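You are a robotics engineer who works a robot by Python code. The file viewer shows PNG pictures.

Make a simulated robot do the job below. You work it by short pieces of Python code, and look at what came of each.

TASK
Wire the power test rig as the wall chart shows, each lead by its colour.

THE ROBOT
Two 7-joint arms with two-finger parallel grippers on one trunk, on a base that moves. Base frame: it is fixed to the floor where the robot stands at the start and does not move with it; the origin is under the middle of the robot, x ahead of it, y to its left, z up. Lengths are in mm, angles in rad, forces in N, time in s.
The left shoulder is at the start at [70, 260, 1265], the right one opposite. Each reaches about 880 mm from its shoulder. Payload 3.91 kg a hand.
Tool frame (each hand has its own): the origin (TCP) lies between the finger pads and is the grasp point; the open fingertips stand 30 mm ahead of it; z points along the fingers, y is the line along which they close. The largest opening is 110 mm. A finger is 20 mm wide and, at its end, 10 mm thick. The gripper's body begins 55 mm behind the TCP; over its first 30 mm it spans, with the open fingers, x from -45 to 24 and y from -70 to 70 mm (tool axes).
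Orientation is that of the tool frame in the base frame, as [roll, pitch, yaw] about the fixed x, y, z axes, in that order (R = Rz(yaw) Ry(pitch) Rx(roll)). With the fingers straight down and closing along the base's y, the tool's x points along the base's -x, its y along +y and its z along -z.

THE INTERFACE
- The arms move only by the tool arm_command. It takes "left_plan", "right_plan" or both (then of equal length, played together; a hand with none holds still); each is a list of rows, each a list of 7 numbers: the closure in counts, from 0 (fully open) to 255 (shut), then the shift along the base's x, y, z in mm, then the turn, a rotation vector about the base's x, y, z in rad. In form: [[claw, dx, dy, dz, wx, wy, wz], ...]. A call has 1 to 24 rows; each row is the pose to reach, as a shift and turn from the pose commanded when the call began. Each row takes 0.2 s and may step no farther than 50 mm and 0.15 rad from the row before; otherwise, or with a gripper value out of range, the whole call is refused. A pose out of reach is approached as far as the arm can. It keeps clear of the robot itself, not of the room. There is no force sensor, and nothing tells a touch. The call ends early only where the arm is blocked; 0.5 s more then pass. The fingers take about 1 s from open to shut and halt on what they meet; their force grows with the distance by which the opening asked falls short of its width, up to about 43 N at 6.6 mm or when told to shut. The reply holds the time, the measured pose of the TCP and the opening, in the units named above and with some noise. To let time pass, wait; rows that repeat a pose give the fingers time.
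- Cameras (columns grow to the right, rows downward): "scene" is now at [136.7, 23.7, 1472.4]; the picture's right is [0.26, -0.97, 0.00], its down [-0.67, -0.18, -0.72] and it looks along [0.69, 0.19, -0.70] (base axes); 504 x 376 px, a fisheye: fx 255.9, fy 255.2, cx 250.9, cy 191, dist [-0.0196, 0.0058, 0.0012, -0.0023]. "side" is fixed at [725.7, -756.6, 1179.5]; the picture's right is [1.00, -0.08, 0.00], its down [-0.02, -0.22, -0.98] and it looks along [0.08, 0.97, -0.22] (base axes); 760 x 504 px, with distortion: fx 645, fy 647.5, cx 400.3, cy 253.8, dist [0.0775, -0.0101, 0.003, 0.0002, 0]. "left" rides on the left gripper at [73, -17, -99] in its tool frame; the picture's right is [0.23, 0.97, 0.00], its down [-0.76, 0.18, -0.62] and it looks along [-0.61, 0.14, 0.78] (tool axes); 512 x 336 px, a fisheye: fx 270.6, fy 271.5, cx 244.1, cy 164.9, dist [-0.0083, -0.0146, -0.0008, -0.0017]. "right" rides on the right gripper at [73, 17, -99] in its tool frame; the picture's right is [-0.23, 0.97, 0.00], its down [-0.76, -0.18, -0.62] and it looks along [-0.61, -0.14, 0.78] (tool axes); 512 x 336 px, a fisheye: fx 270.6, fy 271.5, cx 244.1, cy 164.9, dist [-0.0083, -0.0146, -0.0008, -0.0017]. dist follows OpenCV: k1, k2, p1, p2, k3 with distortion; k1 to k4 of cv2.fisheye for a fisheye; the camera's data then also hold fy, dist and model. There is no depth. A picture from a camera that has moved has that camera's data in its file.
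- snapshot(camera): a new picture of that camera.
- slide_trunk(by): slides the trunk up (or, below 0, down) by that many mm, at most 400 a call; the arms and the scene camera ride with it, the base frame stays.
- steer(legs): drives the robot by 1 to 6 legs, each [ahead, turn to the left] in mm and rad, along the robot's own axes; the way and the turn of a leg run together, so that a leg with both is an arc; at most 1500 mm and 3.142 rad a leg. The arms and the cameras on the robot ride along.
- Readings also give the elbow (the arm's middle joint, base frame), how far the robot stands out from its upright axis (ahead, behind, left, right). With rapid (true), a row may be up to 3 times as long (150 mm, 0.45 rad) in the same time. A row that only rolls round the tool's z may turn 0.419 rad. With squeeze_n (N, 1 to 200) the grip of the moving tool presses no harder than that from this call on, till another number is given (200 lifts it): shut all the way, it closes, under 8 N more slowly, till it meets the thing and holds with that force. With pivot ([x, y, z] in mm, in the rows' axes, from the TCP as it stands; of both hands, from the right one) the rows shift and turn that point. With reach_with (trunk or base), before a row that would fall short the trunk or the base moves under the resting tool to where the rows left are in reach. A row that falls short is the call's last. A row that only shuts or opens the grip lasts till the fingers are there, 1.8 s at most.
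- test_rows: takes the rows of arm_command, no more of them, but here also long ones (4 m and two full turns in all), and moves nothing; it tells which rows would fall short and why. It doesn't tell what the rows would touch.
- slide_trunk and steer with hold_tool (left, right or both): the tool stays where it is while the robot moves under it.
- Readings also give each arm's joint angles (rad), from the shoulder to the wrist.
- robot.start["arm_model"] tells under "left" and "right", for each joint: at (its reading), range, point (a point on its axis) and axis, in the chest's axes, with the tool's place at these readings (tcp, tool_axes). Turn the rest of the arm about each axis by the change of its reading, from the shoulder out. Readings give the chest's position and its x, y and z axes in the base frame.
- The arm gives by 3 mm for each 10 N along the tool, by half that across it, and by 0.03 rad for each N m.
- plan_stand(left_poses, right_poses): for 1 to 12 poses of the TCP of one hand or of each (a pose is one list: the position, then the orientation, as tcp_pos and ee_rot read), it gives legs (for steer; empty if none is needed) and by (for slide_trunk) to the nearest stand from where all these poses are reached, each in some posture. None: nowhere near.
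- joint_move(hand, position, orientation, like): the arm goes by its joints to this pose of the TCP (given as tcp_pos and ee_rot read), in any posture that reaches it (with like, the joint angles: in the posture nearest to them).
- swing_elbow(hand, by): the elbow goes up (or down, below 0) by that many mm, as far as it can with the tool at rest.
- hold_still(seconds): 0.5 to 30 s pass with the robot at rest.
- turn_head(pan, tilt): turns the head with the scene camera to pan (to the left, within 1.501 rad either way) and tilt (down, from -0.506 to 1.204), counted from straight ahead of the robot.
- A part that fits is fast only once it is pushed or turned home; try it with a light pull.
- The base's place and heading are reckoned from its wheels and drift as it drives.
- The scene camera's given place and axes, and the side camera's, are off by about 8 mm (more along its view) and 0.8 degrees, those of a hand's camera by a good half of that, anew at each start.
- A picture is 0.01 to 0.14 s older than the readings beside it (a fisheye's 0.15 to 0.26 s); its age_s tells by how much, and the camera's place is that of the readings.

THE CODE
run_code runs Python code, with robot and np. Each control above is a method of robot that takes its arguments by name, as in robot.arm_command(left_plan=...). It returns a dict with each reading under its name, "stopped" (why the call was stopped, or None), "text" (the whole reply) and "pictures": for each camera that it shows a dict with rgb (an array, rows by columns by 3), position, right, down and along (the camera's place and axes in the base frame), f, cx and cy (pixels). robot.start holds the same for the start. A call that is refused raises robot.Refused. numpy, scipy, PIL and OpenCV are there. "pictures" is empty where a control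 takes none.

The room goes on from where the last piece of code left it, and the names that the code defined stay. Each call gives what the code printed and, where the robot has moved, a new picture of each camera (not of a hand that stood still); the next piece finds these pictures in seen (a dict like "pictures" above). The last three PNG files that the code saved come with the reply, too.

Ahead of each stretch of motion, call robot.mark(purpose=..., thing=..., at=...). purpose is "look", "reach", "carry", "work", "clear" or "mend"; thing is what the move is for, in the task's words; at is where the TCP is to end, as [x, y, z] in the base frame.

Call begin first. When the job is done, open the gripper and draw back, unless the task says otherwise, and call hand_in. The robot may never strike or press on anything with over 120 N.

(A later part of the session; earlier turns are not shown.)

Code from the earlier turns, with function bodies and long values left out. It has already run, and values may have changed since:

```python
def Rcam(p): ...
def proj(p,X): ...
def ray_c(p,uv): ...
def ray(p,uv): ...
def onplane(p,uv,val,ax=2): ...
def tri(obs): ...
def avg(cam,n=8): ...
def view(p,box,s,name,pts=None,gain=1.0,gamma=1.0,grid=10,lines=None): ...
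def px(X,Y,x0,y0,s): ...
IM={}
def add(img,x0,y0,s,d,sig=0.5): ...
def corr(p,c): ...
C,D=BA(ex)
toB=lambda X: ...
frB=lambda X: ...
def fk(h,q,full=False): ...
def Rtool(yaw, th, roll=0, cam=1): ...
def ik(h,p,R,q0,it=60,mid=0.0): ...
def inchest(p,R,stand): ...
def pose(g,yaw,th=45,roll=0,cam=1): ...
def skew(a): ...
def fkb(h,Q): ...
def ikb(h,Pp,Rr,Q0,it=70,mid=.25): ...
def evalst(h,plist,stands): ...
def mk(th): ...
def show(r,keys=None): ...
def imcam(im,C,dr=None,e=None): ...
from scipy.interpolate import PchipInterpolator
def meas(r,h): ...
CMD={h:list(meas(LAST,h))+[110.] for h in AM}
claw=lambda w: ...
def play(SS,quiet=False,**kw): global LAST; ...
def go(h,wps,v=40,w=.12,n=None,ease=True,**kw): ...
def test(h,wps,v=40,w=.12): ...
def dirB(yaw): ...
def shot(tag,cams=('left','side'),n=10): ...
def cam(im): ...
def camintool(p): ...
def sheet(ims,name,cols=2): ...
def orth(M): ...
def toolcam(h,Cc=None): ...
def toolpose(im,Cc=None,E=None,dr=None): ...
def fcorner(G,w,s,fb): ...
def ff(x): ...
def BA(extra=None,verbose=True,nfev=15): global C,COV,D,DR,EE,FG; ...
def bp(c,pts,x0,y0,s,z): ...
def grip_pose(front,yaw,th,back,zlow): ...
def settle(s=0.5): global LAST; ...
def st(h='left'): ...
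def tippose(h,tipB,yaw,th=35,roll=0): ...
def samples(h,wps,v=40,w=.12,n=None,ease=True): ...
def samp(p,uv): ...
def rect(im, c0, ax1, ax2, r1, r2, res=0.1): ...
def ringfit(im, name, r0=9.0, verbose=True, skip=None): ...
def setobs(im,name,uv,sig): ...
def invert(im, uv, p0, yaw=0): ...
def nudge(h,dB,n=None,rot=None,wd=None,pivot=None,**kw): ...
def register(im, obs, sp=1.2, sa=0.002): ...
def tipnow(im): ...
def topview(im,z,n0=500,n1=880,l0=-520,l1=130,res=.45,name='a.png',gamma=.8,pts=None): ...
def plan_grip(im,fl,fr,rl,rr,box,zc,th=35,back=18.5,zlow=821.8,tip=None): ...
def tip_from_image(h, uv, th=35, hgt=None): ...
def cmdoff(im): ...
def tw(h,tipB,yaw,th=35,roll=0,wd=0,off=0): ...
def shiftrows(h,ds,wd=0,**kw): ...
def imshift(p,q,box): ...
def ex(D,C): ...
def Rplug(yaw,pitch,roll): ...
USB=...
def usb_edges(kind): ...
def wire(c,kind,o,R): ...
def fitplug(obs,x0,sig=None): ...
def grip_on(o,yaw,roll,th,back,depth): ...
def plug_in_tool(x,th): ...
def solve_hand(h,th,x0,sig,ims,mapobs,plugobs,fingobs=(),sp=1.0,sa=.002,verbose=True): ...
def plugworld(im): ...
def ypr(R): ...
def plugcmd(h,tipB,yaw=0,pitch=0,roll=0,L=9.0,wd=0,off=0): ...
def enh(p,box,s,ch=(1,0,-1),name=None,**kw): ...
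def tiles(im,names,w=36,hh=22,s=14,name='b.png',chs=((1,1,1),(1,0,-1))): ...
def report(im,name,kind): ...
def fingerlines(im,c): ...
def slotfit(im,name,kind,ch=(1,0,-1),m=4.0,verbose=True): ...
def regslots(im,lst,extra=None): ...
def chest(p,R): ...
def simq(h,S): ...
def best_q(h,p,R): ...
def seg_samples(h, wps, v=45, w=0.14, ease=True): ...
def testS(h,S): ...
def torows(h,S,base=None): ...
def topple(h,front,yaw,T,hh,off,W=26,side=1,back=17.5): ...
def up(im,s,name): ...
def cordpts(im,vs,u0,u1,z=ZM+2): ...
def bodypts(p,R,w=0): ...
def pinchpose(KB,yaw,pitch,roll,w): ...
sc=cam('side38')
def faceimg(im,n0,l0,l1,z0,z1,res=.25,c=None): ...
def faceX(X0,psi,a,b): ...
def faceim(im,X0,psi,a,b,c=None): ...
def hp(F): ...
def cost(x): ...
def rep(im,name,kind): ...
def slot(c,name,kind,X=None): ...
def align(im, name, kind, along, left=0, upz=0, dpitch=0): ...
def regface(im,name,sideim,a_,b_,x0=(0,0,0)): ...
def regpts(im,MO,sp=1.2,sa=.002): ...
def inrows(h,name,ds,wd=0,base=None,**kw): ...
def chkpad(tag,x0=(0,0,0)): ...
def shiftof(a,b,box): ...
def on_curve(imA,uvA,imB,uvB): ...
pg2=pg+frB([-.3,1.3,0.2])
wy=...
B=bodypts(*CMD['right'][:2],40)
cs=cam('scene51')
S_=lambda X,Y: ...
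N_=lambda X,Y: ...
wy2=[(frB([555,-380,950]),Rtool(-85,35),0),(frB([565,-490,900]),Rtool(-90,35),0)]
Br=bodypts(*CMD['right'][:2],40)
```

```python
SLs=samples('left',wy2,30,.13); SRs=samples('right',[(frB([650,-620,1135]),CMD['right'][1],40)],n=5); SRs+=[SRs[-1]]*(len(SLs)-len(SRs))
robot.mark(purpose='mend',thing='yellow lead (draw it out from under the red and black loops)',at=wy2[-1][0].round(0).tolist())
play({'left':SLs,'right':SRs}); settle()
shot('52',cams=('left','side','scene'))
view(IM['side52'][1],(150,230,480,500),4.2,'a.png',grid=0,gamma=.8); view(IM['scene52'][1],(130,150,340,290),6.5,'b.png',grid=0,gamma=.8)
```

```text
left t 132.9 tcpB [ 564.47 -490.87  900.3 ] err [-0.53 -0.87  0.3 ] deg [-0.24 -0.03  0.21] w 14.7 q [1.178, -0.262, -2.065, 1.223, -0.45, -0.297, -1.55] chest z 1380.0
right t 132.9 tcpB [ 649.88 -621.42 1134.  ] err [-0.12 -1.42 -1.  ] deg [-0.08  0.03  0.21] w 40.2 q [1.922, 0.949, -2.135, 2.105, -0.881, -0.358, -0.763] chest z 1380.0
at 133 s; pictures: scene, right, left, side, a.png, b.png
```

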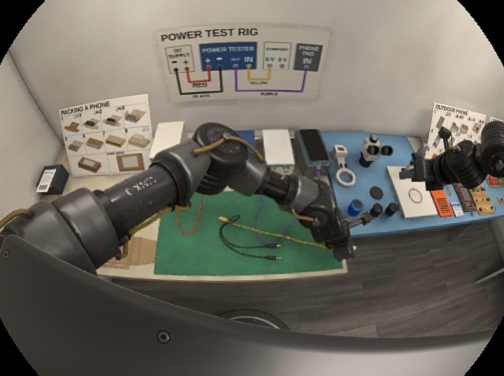

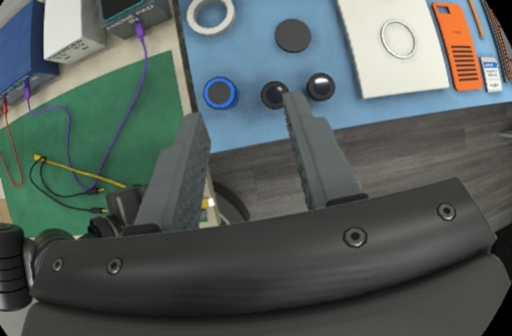

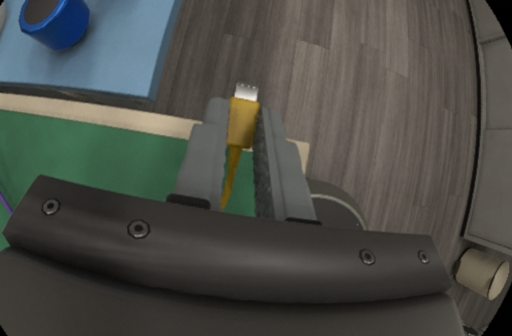

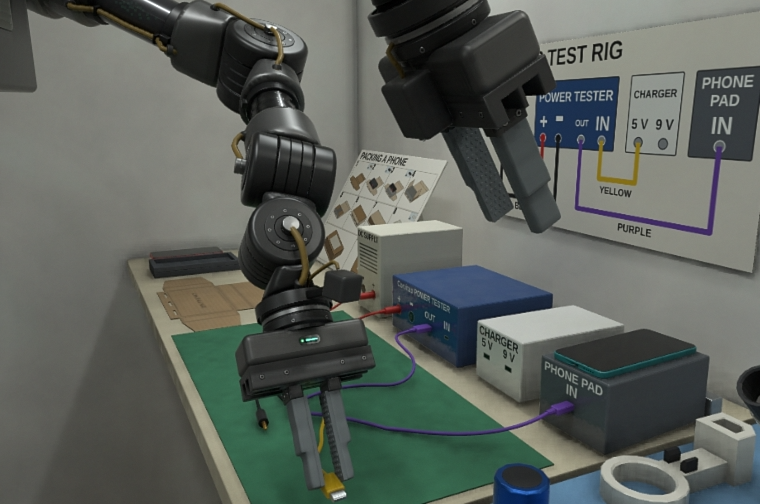

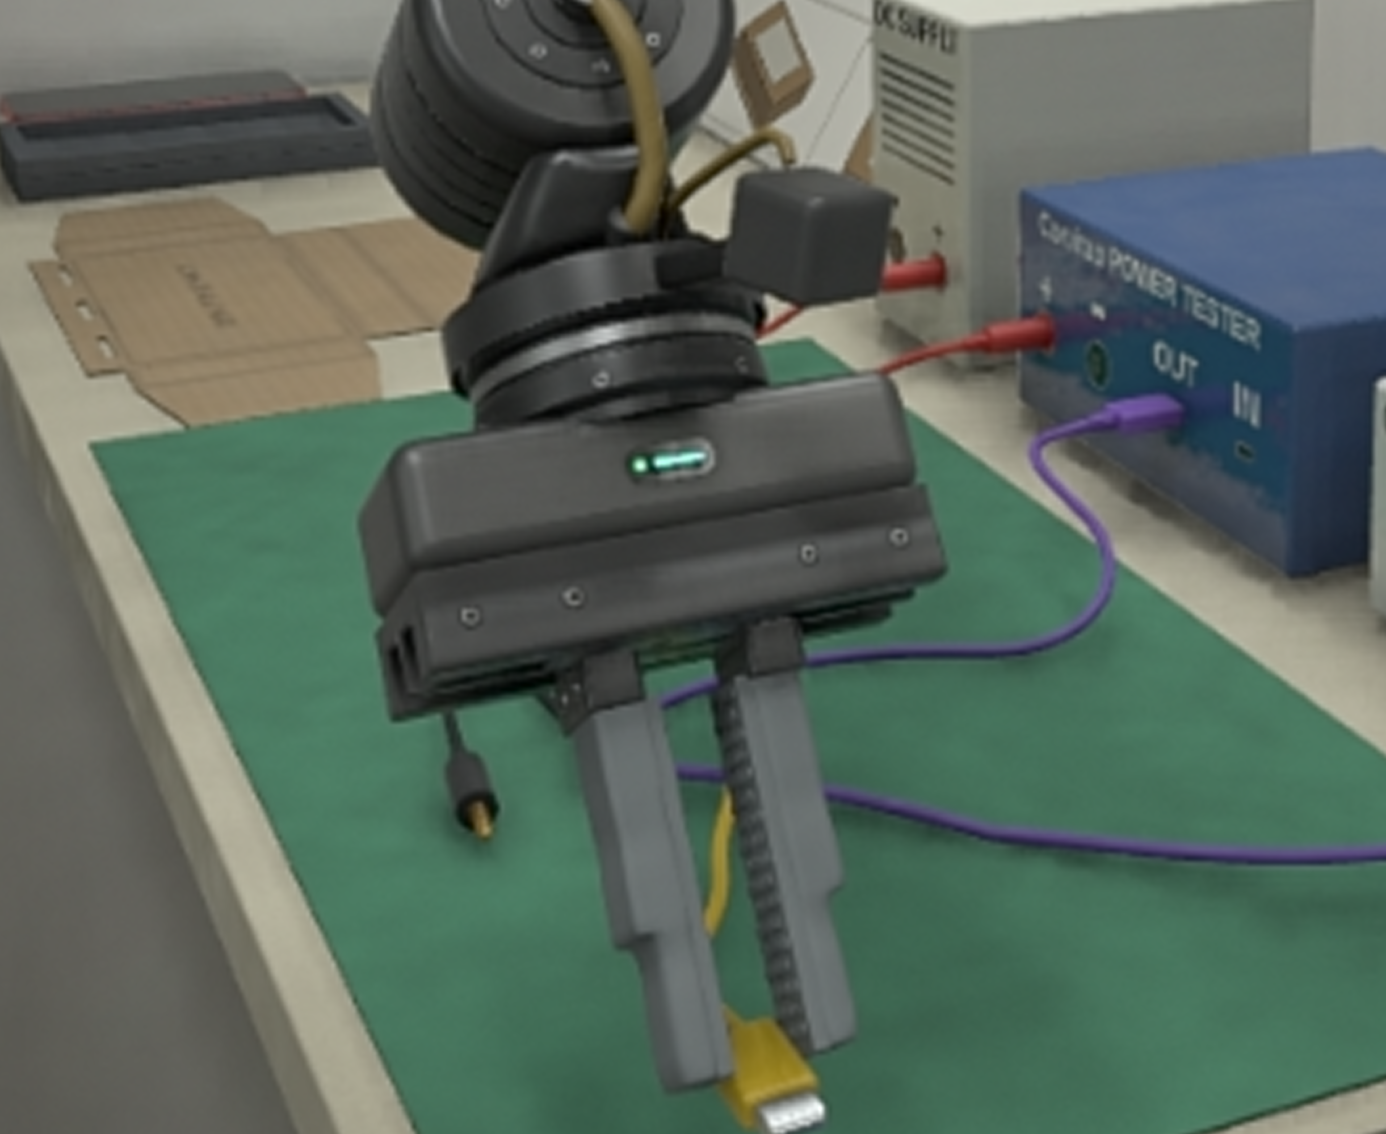

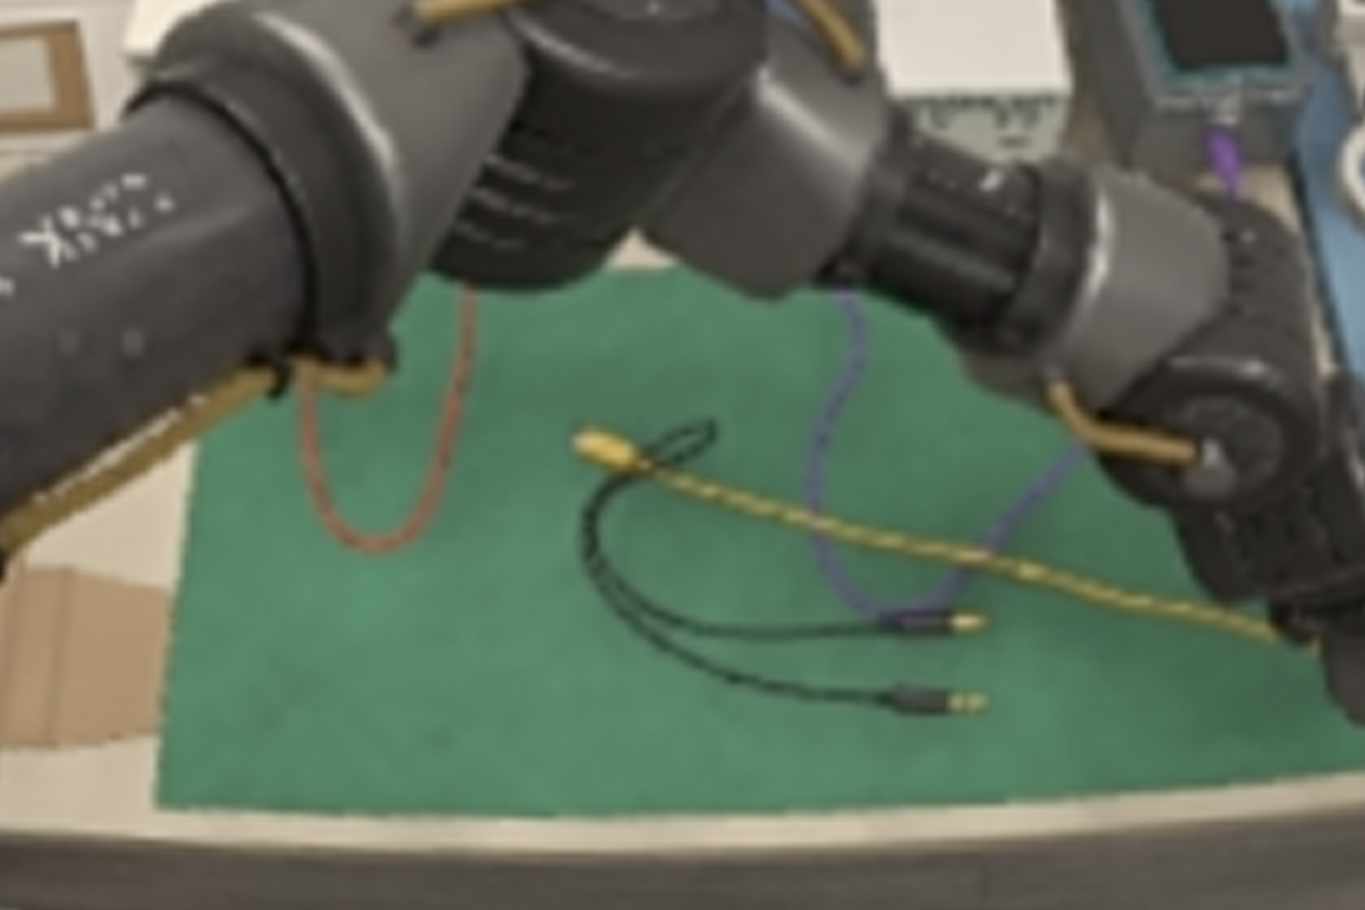

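```python
shot('52',cams=('right',))
view(IM['right52'][1],(10,135,130,225),11,'a.png',grid=0,gamma=.8); view(IM['scene52'][1],(210,205,290,265),16,'b.png',grid=0,gamma=.8)
```

```text
at 133 s; pictures: a.png, b.png
```

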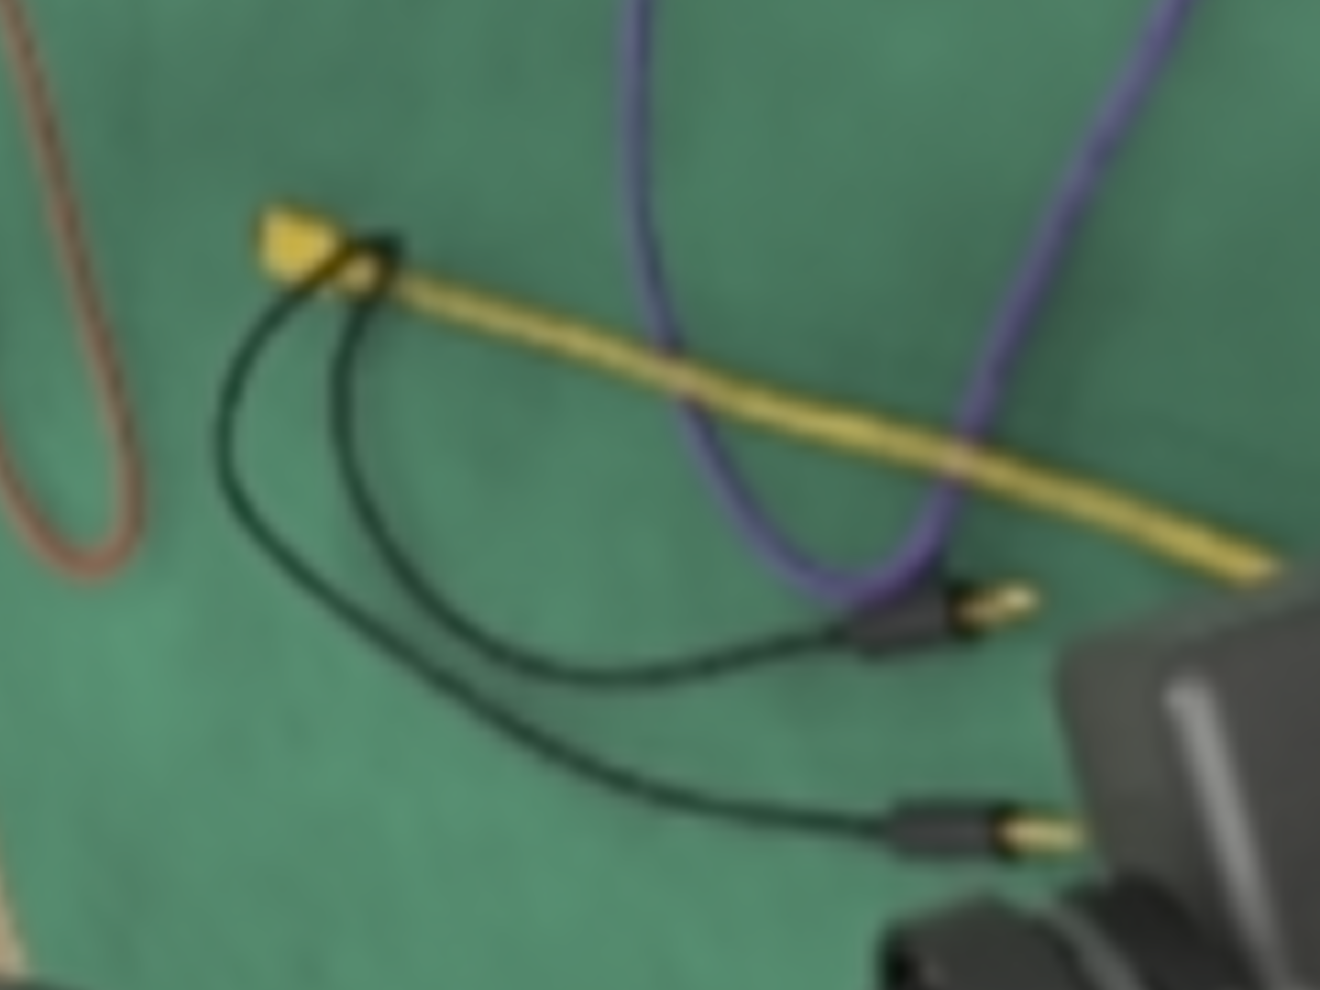

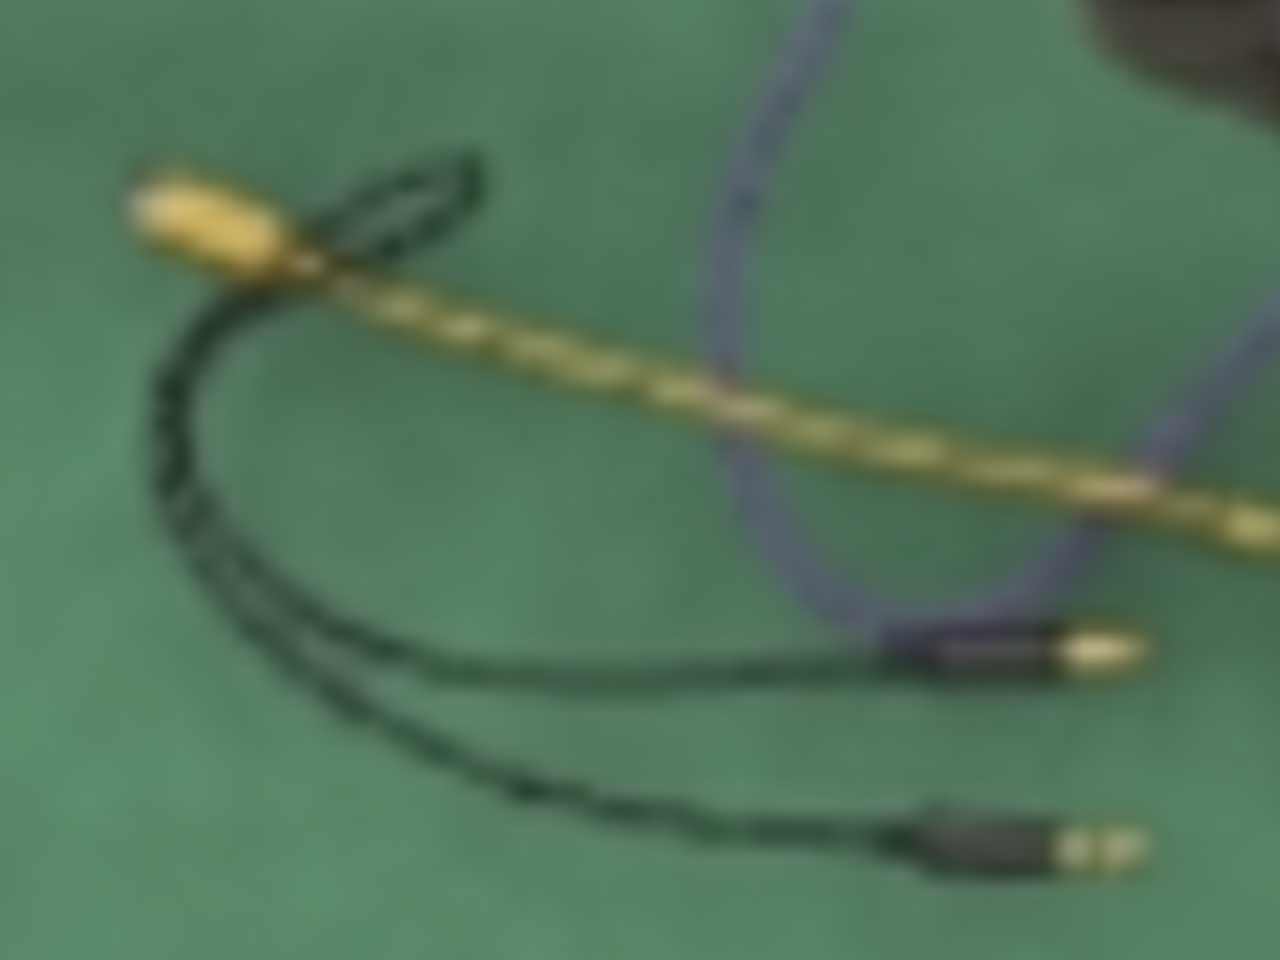

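```python
cs=cam('scene52'); cr=cam('right52')
R_=lambda X,Y:px(X,Y,10,135,11); N_=lambda X,Y:px(X,Y,210,205,16)
for nm,a,b in [('k1 tip',R_(1085,835),N_(1150,848)),('k2 tip',R_(1038,598),N_(1148,648)),('yC front',R_(275,232),N_(155,210)),('yC rear',R_(325,255),N_(275,245)),('loop end',R_(392,250),N_(478,170))]:
    X,e=tri([(cr,a),(cs,b)]); print(nm,toB(X),e)
def dense(P_,n=300):
    P_=np.array(P_); s=np.r_[0,np.cumsum(np.linalg.norm(np.diff(P_,axis=0),axis=1))]; return PchipInterpolator(s,P_)(np.linspace(0,s[-1],n))
def on_curve(imA,uvA,imB,uvB,zr=(815,1000)):
    cA=cam(imA); out=[]
    for u in uvA:
        r=ray(cA,u)[0]; zs=np.arange(*zr,.5); X=cA['position']+((zs-cA['position'][2])/r[2])[:,None]*r; U=proj(cam(imB),X)
        dd=np.min(np.linalg.norm(U[:,None,:]-uvB[None],axis=2),axis=1); k=dd.argmin(); out.append(np.r_[toB(X[k]),dd[k]])
    return np.array(out)
leg1=dense([R_(*p) for p in [(890,830),(700,808),(600,778),(450,685),(330,600),(250,525),(222,440),(245,350),(300,290),(350,252),(392,245)]])
leg2=dense([R_(*p) for p in [(850,635),(700,668),(600,680),(500,655),(420,598),(360,510),(340,400),(360,315),(390,275),(395,250)]])
yel=dense([R_(*p) for p in [(275,232),(325,255),(400,285),(680,375),(960,460),(1270,570)]])
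print('leg1\n',on_curve('scene52',[N_(*p) for p in [(850,838),(700,822),(520,785),(350,705),(230,600),(165,480),(175,380),(230,300),(330,225),(410,180)]],'right52',leg1))
print('leg2\n',on_curve('scene52',[N_(*p) for p in [(850,668),(650,680),(450,672),(320,620),(230,550),(180,460),(185,370),(260,298),(370,258),(440,225)]],'right52',leg2))
print('yellow\n',on_curve('scene52',[N_(*p) for p in [(400,303),(560,355),(730,405),(920,452),(1120,487)]],'right52',yel))
```

```text
k1 tip [ 564.04 -302.47  832.77] [[0.2, 0.2], [-0.1, -0.1]]
k2 tip [ 605.78 -305.61  830.84] [[0.3, 0.3], [-0.1, -0.2]]
yC front [ 708.85 -112.19  828.28] [[0.5, 0.5], [-0.2, -0.5]]
yC rear [ 698.91 -136.8   834.17] [[0.9, 1.0], [-0.3, -0.9]]
loop end [ 698.16 -179.93  855.48] [[-0.7, -0.8], [0.3, 0.7]]
leg1
 [[ 569.68 -246.62  828.      0.07]
 [ 574.23 -218.48  827.      0.14]
 [ 582.83 -184.63  826.5     0.03]
 [ 599.33 -152.47  828.      0.17]
 [ 619.16 -129.74  834.      0.12]
 [ 639.09 -118.08  847.      0.14]
 [ 653.65 -121.1   861.5     0.04]
 [ 664.9  -132.37  873.      0.09]
 [ 674.14 -151.98  885.5     0.02]
 [ 698.29 -165.84  856.5     0.05]]
leg2
 [[ 605.13 -248.57  826.      0.09]
 [ 604.65 -210.05  824.      0.07]
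 [ 607.27 -171.57  824.      0.1 ]
 [ 617.65 -146.62  826.5     0.09]
 [ 632.28 -129.06  827.5     0.03]
 [ 651.5  -118.97  828.      0.08]
 [ 671.6  -119.51  827.      0.08]
 [ 685.91 -134.59  830.      0.03]
 [ 684.83 -157.65  849.5     0.05]
 [ 692.28 -171.38  848.5     0.07]]
yellow
 [[ 685.67 -162.53  827.      0.04]
 [ 672.91 -194.35  828.      0.04]
 [ 660.12 -227.59  830.      0.06]
 [ 646.98 -264.09  834.      0.12]
 [ 634.57 -301.62  842.      0.04]]
at 133 s; pictures: none, as the robot has not moved
```

```python
wy3=[(frB([520,-478,960]),Rtool(-96,35),0),(frB([470,-480,1000]),Rtool(-102,35),0)]
r=test('left',wy3,25,.13)
Br=bodypts(*CMD['right'][:2],40)
print([np.linalg.norm(bodypts(*w_[:2])[:,None]-Br[None],axis=2).min().round() for w_ in samples('left',wy3,25,.13)])
if 'every row' in r['text']:
    robot.mark(purpose='mend',thing='yellow lead (draw its small plug through the black loop)',at=wy3[-1][0].round(0).tolist())
    go('left',wy3,v=25,w=.13); settle()
    shot('53',cams=('right','side','scene'))
    sheet([view(IM['right53'][1],(10,135,130,225),7,None,grid=0,gamma=.8),view(IM['scene53'][1],(205,200,300,270),9,None,grid=0,gamma=.8)],'a.png'); view(IM['side53'][1],(220,310,440,460),6,'b.png',grid=0,gamma=.8)
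```

```text
8 every row is in reach
[np.float64(114.0), np.float64(99.0), np.float64(88.0), np.float64(82.0), np.float64(80.0), np.float64(84.0), np.float64(87.0), np.float64(89.0)]
left t 135.4 tcpB [ 469.33 -478.4   999.9 ] err [-0.67  1.6  -0.1 ] deg [ 0.01  0.07 -0.18] w 14.7 q [1.354, -0.278, -1.946, 1.625, -0.648, -0.389, -1.403] chest z 1380.0
at 136 s; pictures: scene, left, side, a.png, b.png
```

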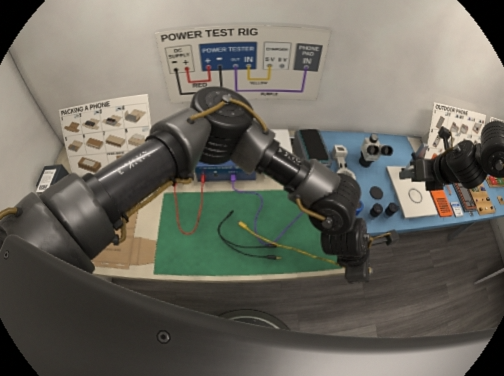

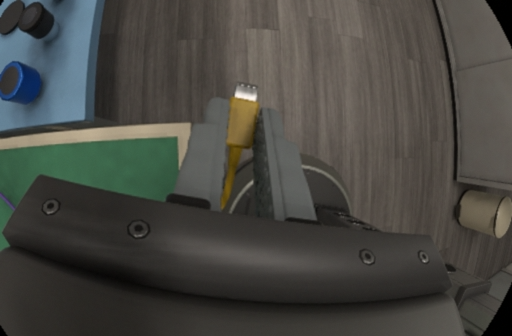

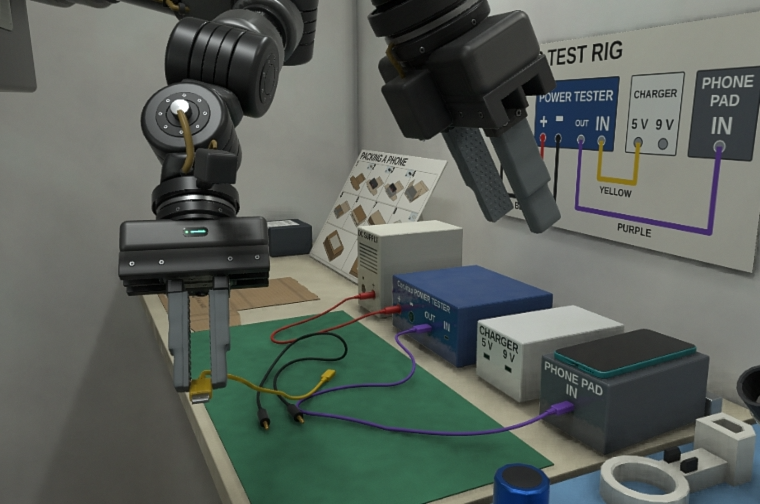

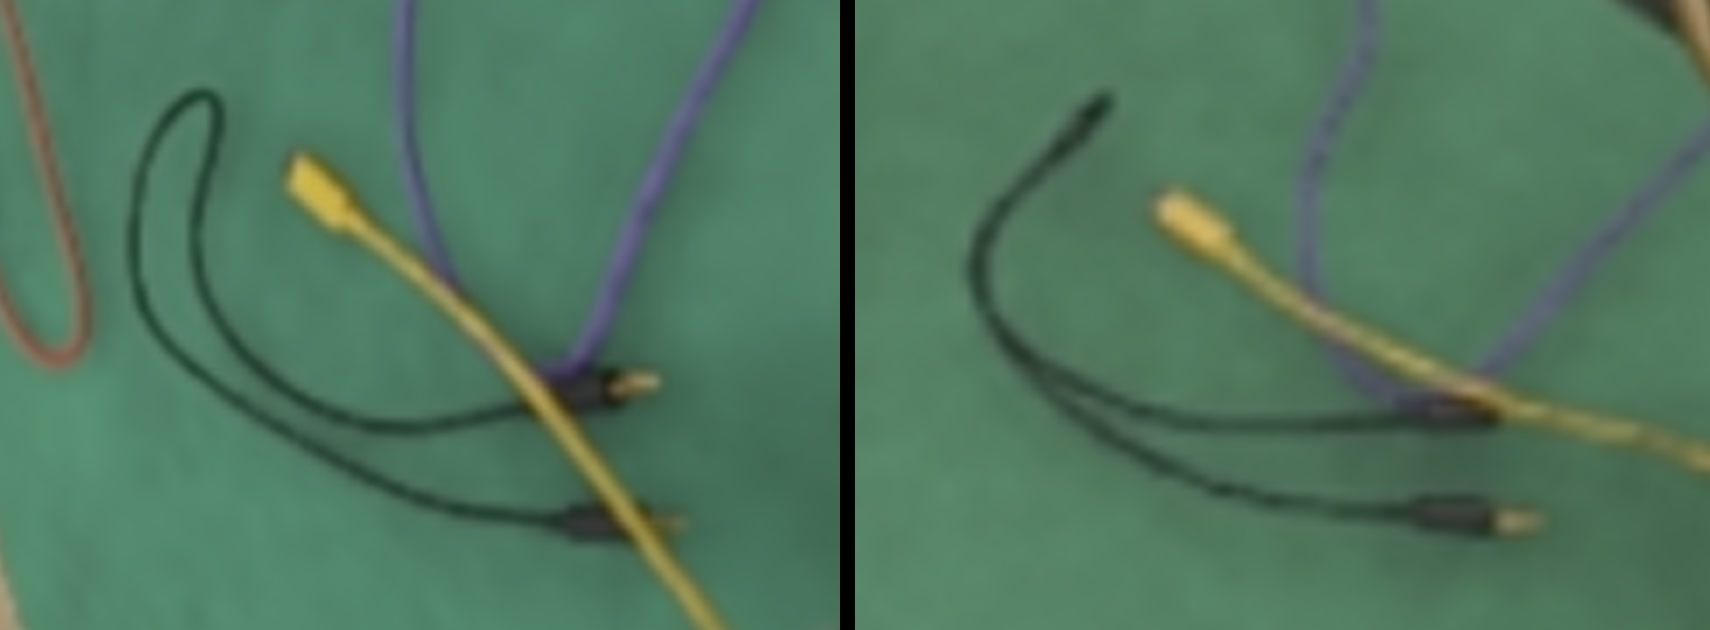

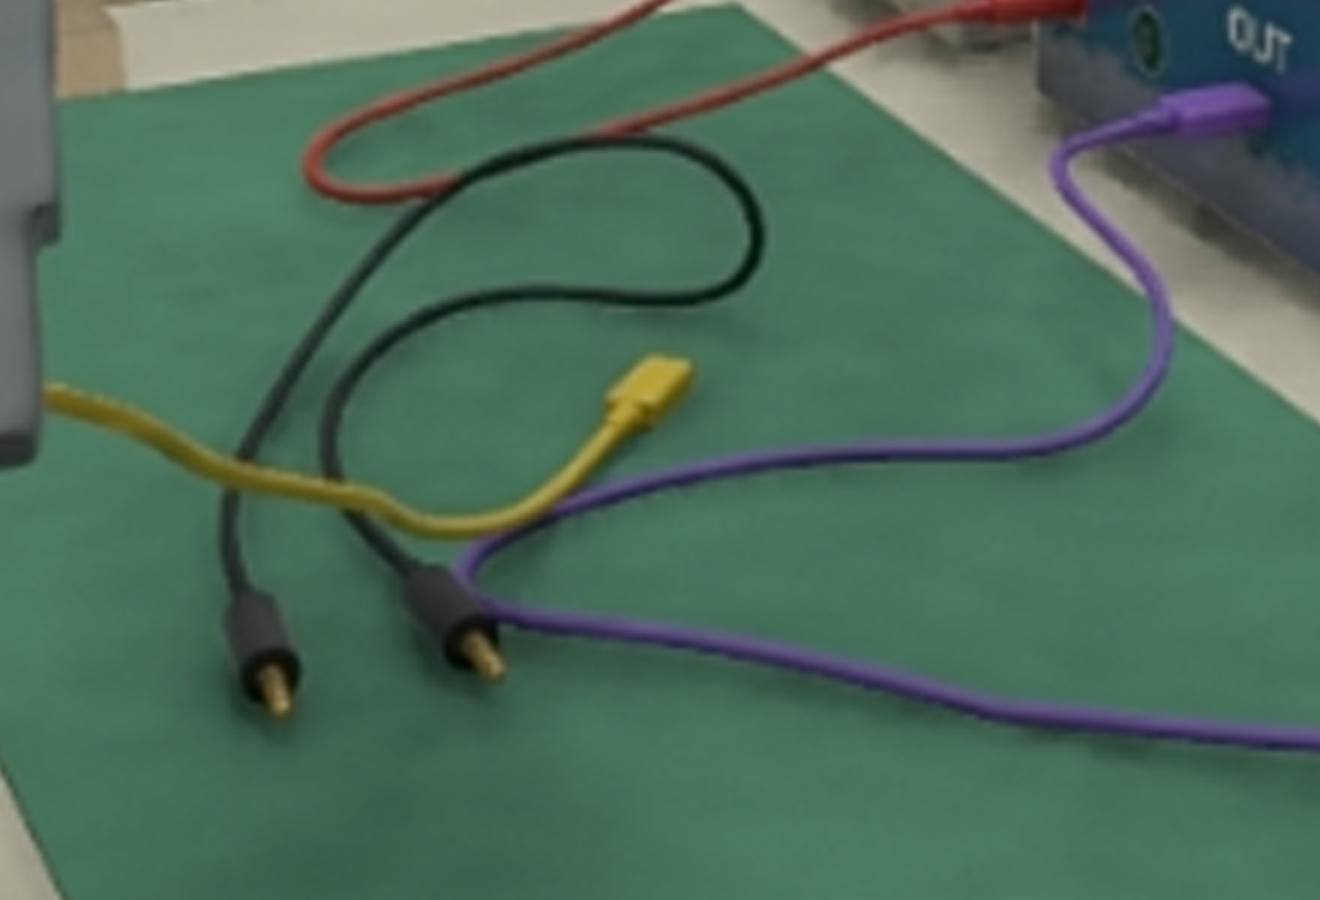

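```python
v5B=toB(D['V5'])
wy4=[(frB([590,-430,955]),Rtool(-72,35),0),(frB([720,-360,920]),Rtool(-32,35),0),(frB([795,-303,893]),Rtool(-5,35),0),plugcmd('left',v5B+[-9,0,0],L=9,off=frB([1,0.5,-.5]))]
r=test('left',wy4,40,.13); print(np.round(simq('left',samples('left',wy4,40,.13))[-1][0],2))
if 'every row' in r['text']:
    robot.mark(purpose='carry',thing='yellow lead, big plug to charger 5 V',at=wy4[-1][0].round(0).tolist())
    go('left',wy4,v=38,w=.13); settle(); st('left')
    shot('54',cams=('left','right','side','scene'))
    im='left54'; o_,R_,d=rep(im,'V5','A'); c=cam(im)
    sheet([view(IM[im][1],(215,50,285,160),9,None,grid=0,gamma=.8,lines=wire(c,'A',o_,R_)+slot(c,'V5','A')),view(IM['side54'][1],(440,325,510,385),14,None,grid=0,gain=1.4,gamma=.8,lines=wire(sc,'A',o_,R_)+slot(sc,'V5','A')+fingerlines(im,sc))],'a.png')
    view(IM['side54'][1],(220,310,440,460),6,'b.png',grid=0,gamma=.8)
    T_=[]
    for k in ('51','52','53'):
        o1,R1=plugworld('left'+k); u=proj(sc,o1)[0].astype(int); bx=(u[0]-20,u[1]-18,u[0]+20,u[1]+14); print(k,bx)
        T_.append(view(IM['side'+k][1],bx,18,None,grid=0,gamma=.8,lines=wire(sc,'A',o1,R1)))
    T_.append(view(IM['left53'][1],(222,78,272,158),7,None,grid=0,gamma=.8,lines=wire(cam('left53'),'A',o1,R1)))
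    sheet(T_,'c.png')
```

```text
16 every row is in reach
[ 0.94  0.02 -1.4   1.   -0.7  -1.08 -0.96]
left t 139.6 tcpB [ 821.77 -294.42  885.7 ] err [-1.54 -1.    0.21] deg [-0.03 -0.01 -0.05] w 14.7 q [1.089, -0.035, -1.695, 0.96, -0.864, -0.88, -0.574] chest z 1379.1
left tcpB [ 821.98 -294.18  886.  ] err [-1.33 -0.76  0.51] deg [-0.03 -0.01 -0.16] w 14.7 q [1.091, -0.033, -1.695, 0.962, -0.866, -0.88, -0.574]
nose - socket (along, left, up) [-8.36  0.14 -0.37] ypr [-0.04 -0.06 -0.08]
51 (np.int64(231), np.int64(280), np.int64(271), np.int64(312))
52 (np.int64(316), np.int64(477), np.int64(356), np.int64(509))
Traceback (most recent call last):
  File "code113", line 13, in <module>
    o1,R1=plugworld('left'+k); u=proj(sc,o1)[0].astype(int); bx=(u[0]-20,u[1]-18,u[0]+20,u[1]+14); print(k,bx)
          ~~~~~~~~~^^^^^^^^^^
  File "code51", line 26, in plugworld
    h=IM[im][0]; t,R=toolpose(im); ot,Rt=plug_in_tool(PLUG[h]['x'],PLUG[h]['th']); return t+R@ot,R@Rt
      ~~^^^^
KeyError: 'left53'
at 140 s; pictures: scene, left, side, a.png, b.png
```

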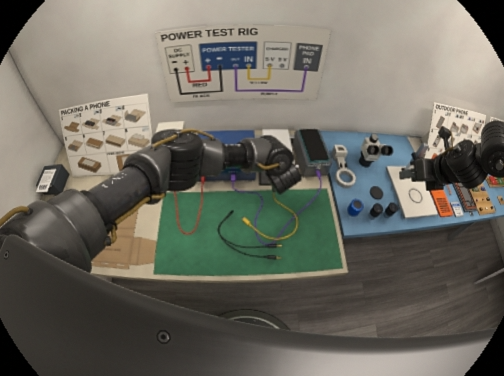

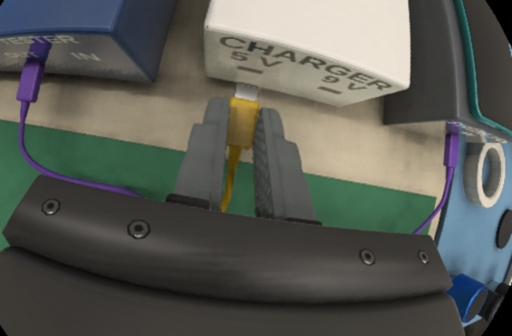

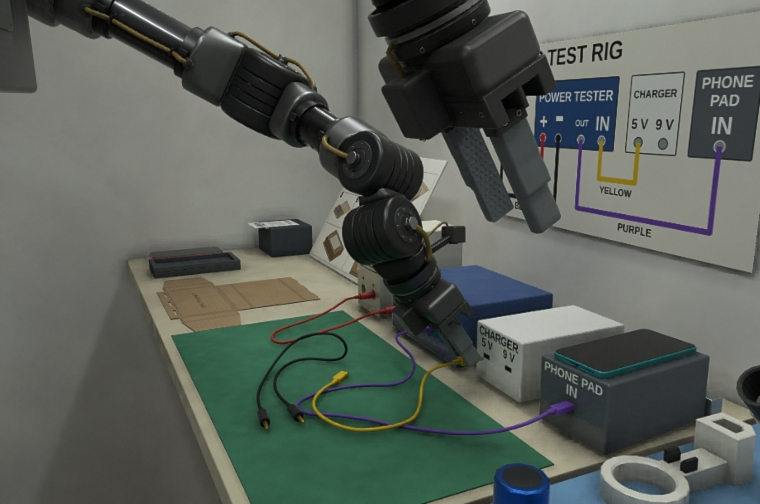

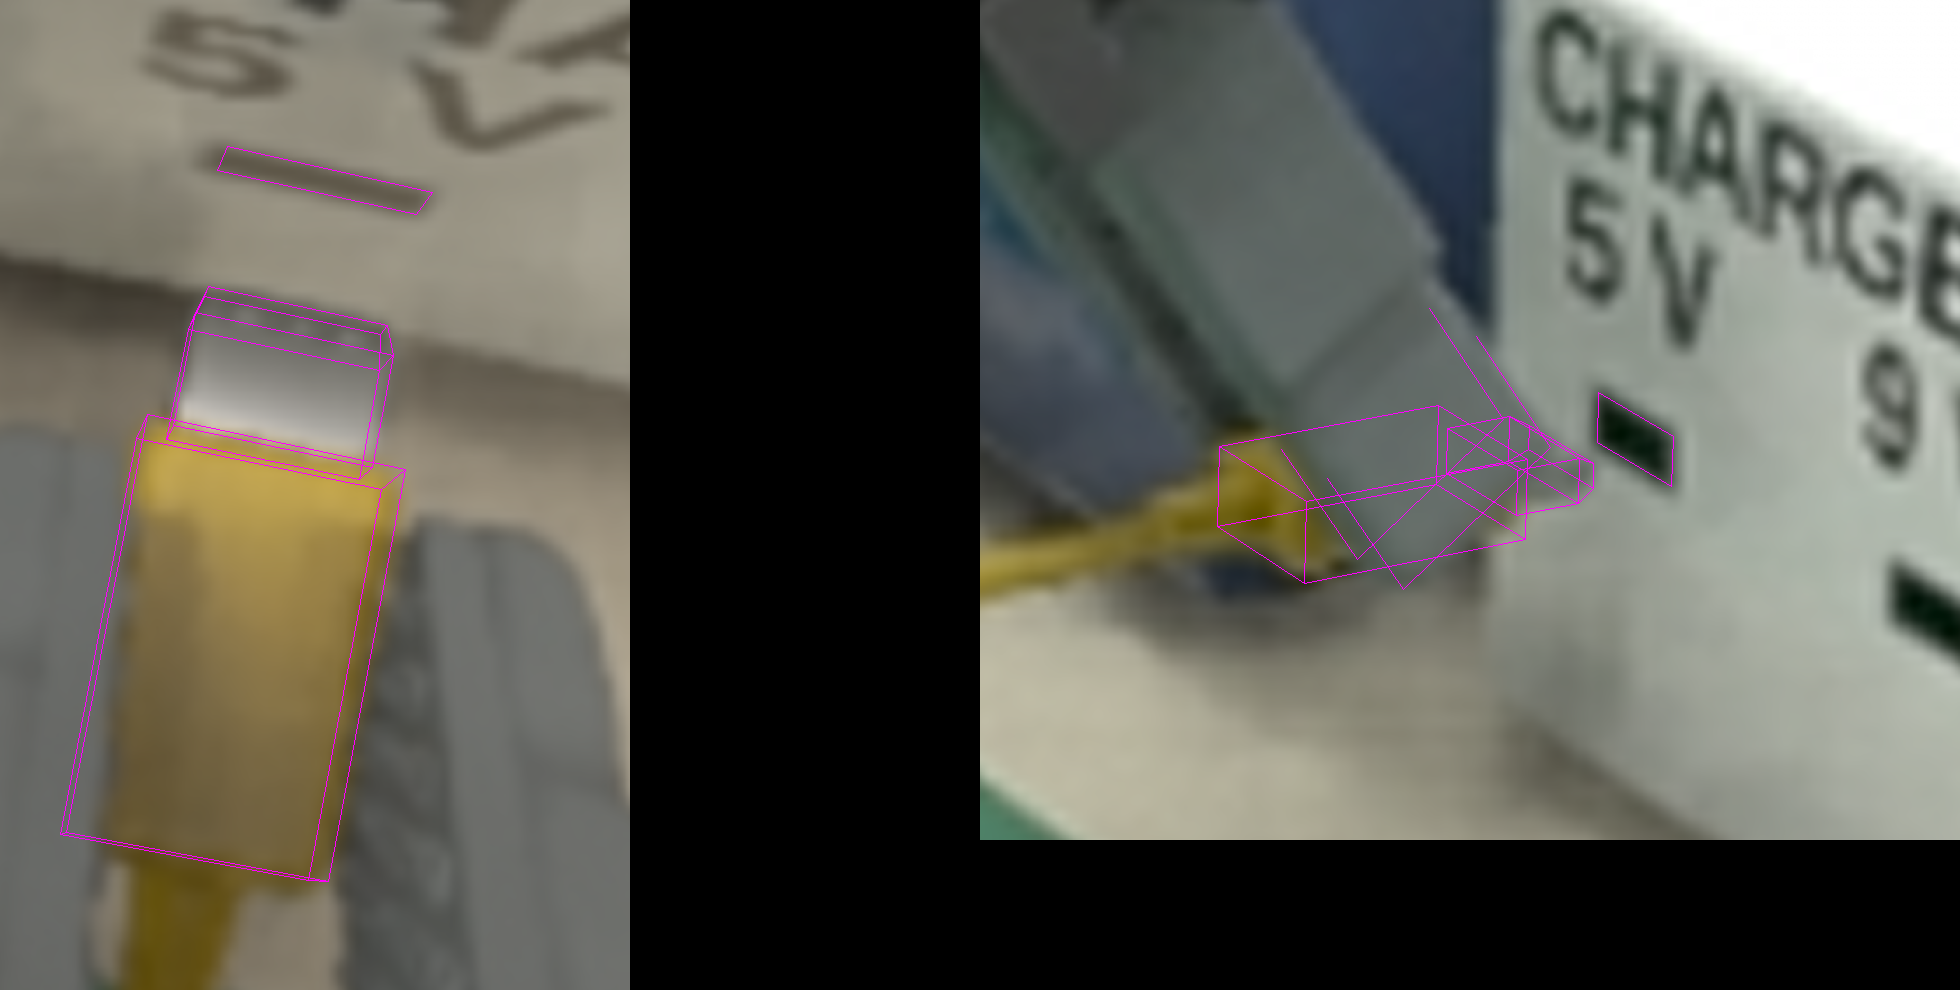

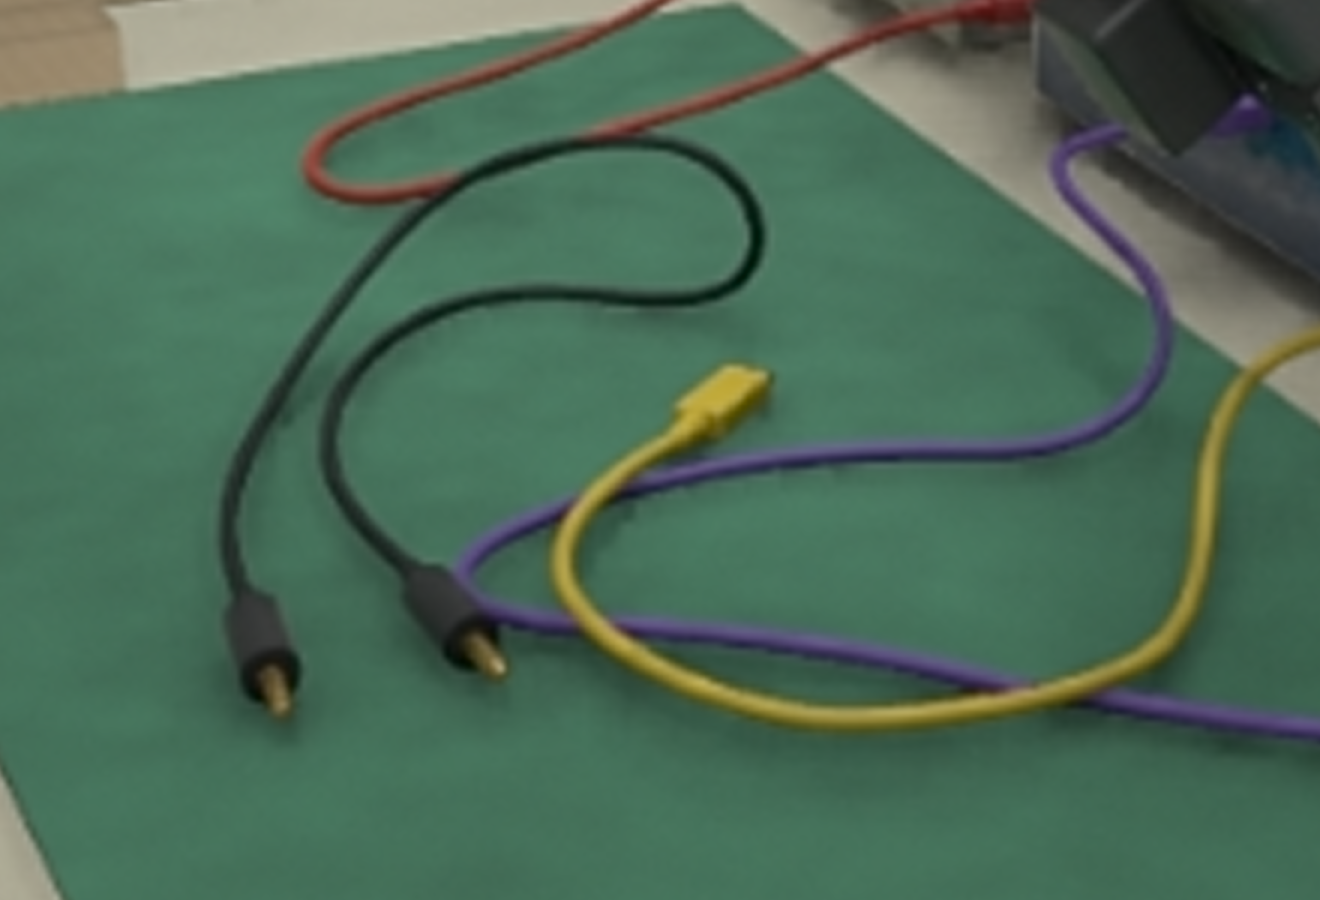

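```python
USB['A']['L']=25.0
T_=[];BX={}
for k in ('51','52'):
    o1,R1=plugworld('left'+k); u=proj(sc,o1)[0].astype(int); bx=(int(u[0])-20,int(u[1])-20,int(u[0])+20,int(u[1])+12); BX[k]=(bx[0],bx[1],20)
    T_.append(view(IM['side'+k][1],bx,20,None,grid=0,gamma=.8)); T_.append(view(IM['side'+k][1],bx,20,None,grid=0,gamma=.8,lines=wire(sc,'A',o1,R1)+fingerlines('left'+k,sc)))
print(BX); sheet(T_,'a.png')
sheet([view(IM[k][1],(222,78,268,156),12,None,grid=0,gamma=.7) for k in ('left51','left52','left54')],'b.png',3)
obs54=regslots('left54',[('V5','A',(1,1,1),.15),('V9','A',(1,1,1),.2),('TIN','C',(1,0,-1),.5)])
view(IM['side54'][1],(446,346,492,374),30,'c.png',grid=0,gain=1.5,gamma=.8)
```

```text
{'51': (231, 278, 20), '52': (316, 475, 20)}
left54 reg [ 0.44  0.41 -0.91] [ 0.01 -0.06 -0.  ] res [[0.12, 0.05], [-0.14, -0.06], [-0.73, -0.22]]
  left54 V5 d [-0.1  -0.04] blur 0.94 amp -198.8 rms 15.05
  left54 V9 d [0.13 0.06] blur 0.90 amp -260.8 rms 12.69
  left54 TIN d [0.73 0.22] blur 1.40 amp 30.3 rms 1.31
left54 reg [ 0.42  0.41 -0.93] [ 0.   -0.05 -0.  ] res [[0.11, 0.05], [-0.13, -0.06], [-0.7, -0.22]]
at 140 s; pictures: a.png, b.png, c.png
```

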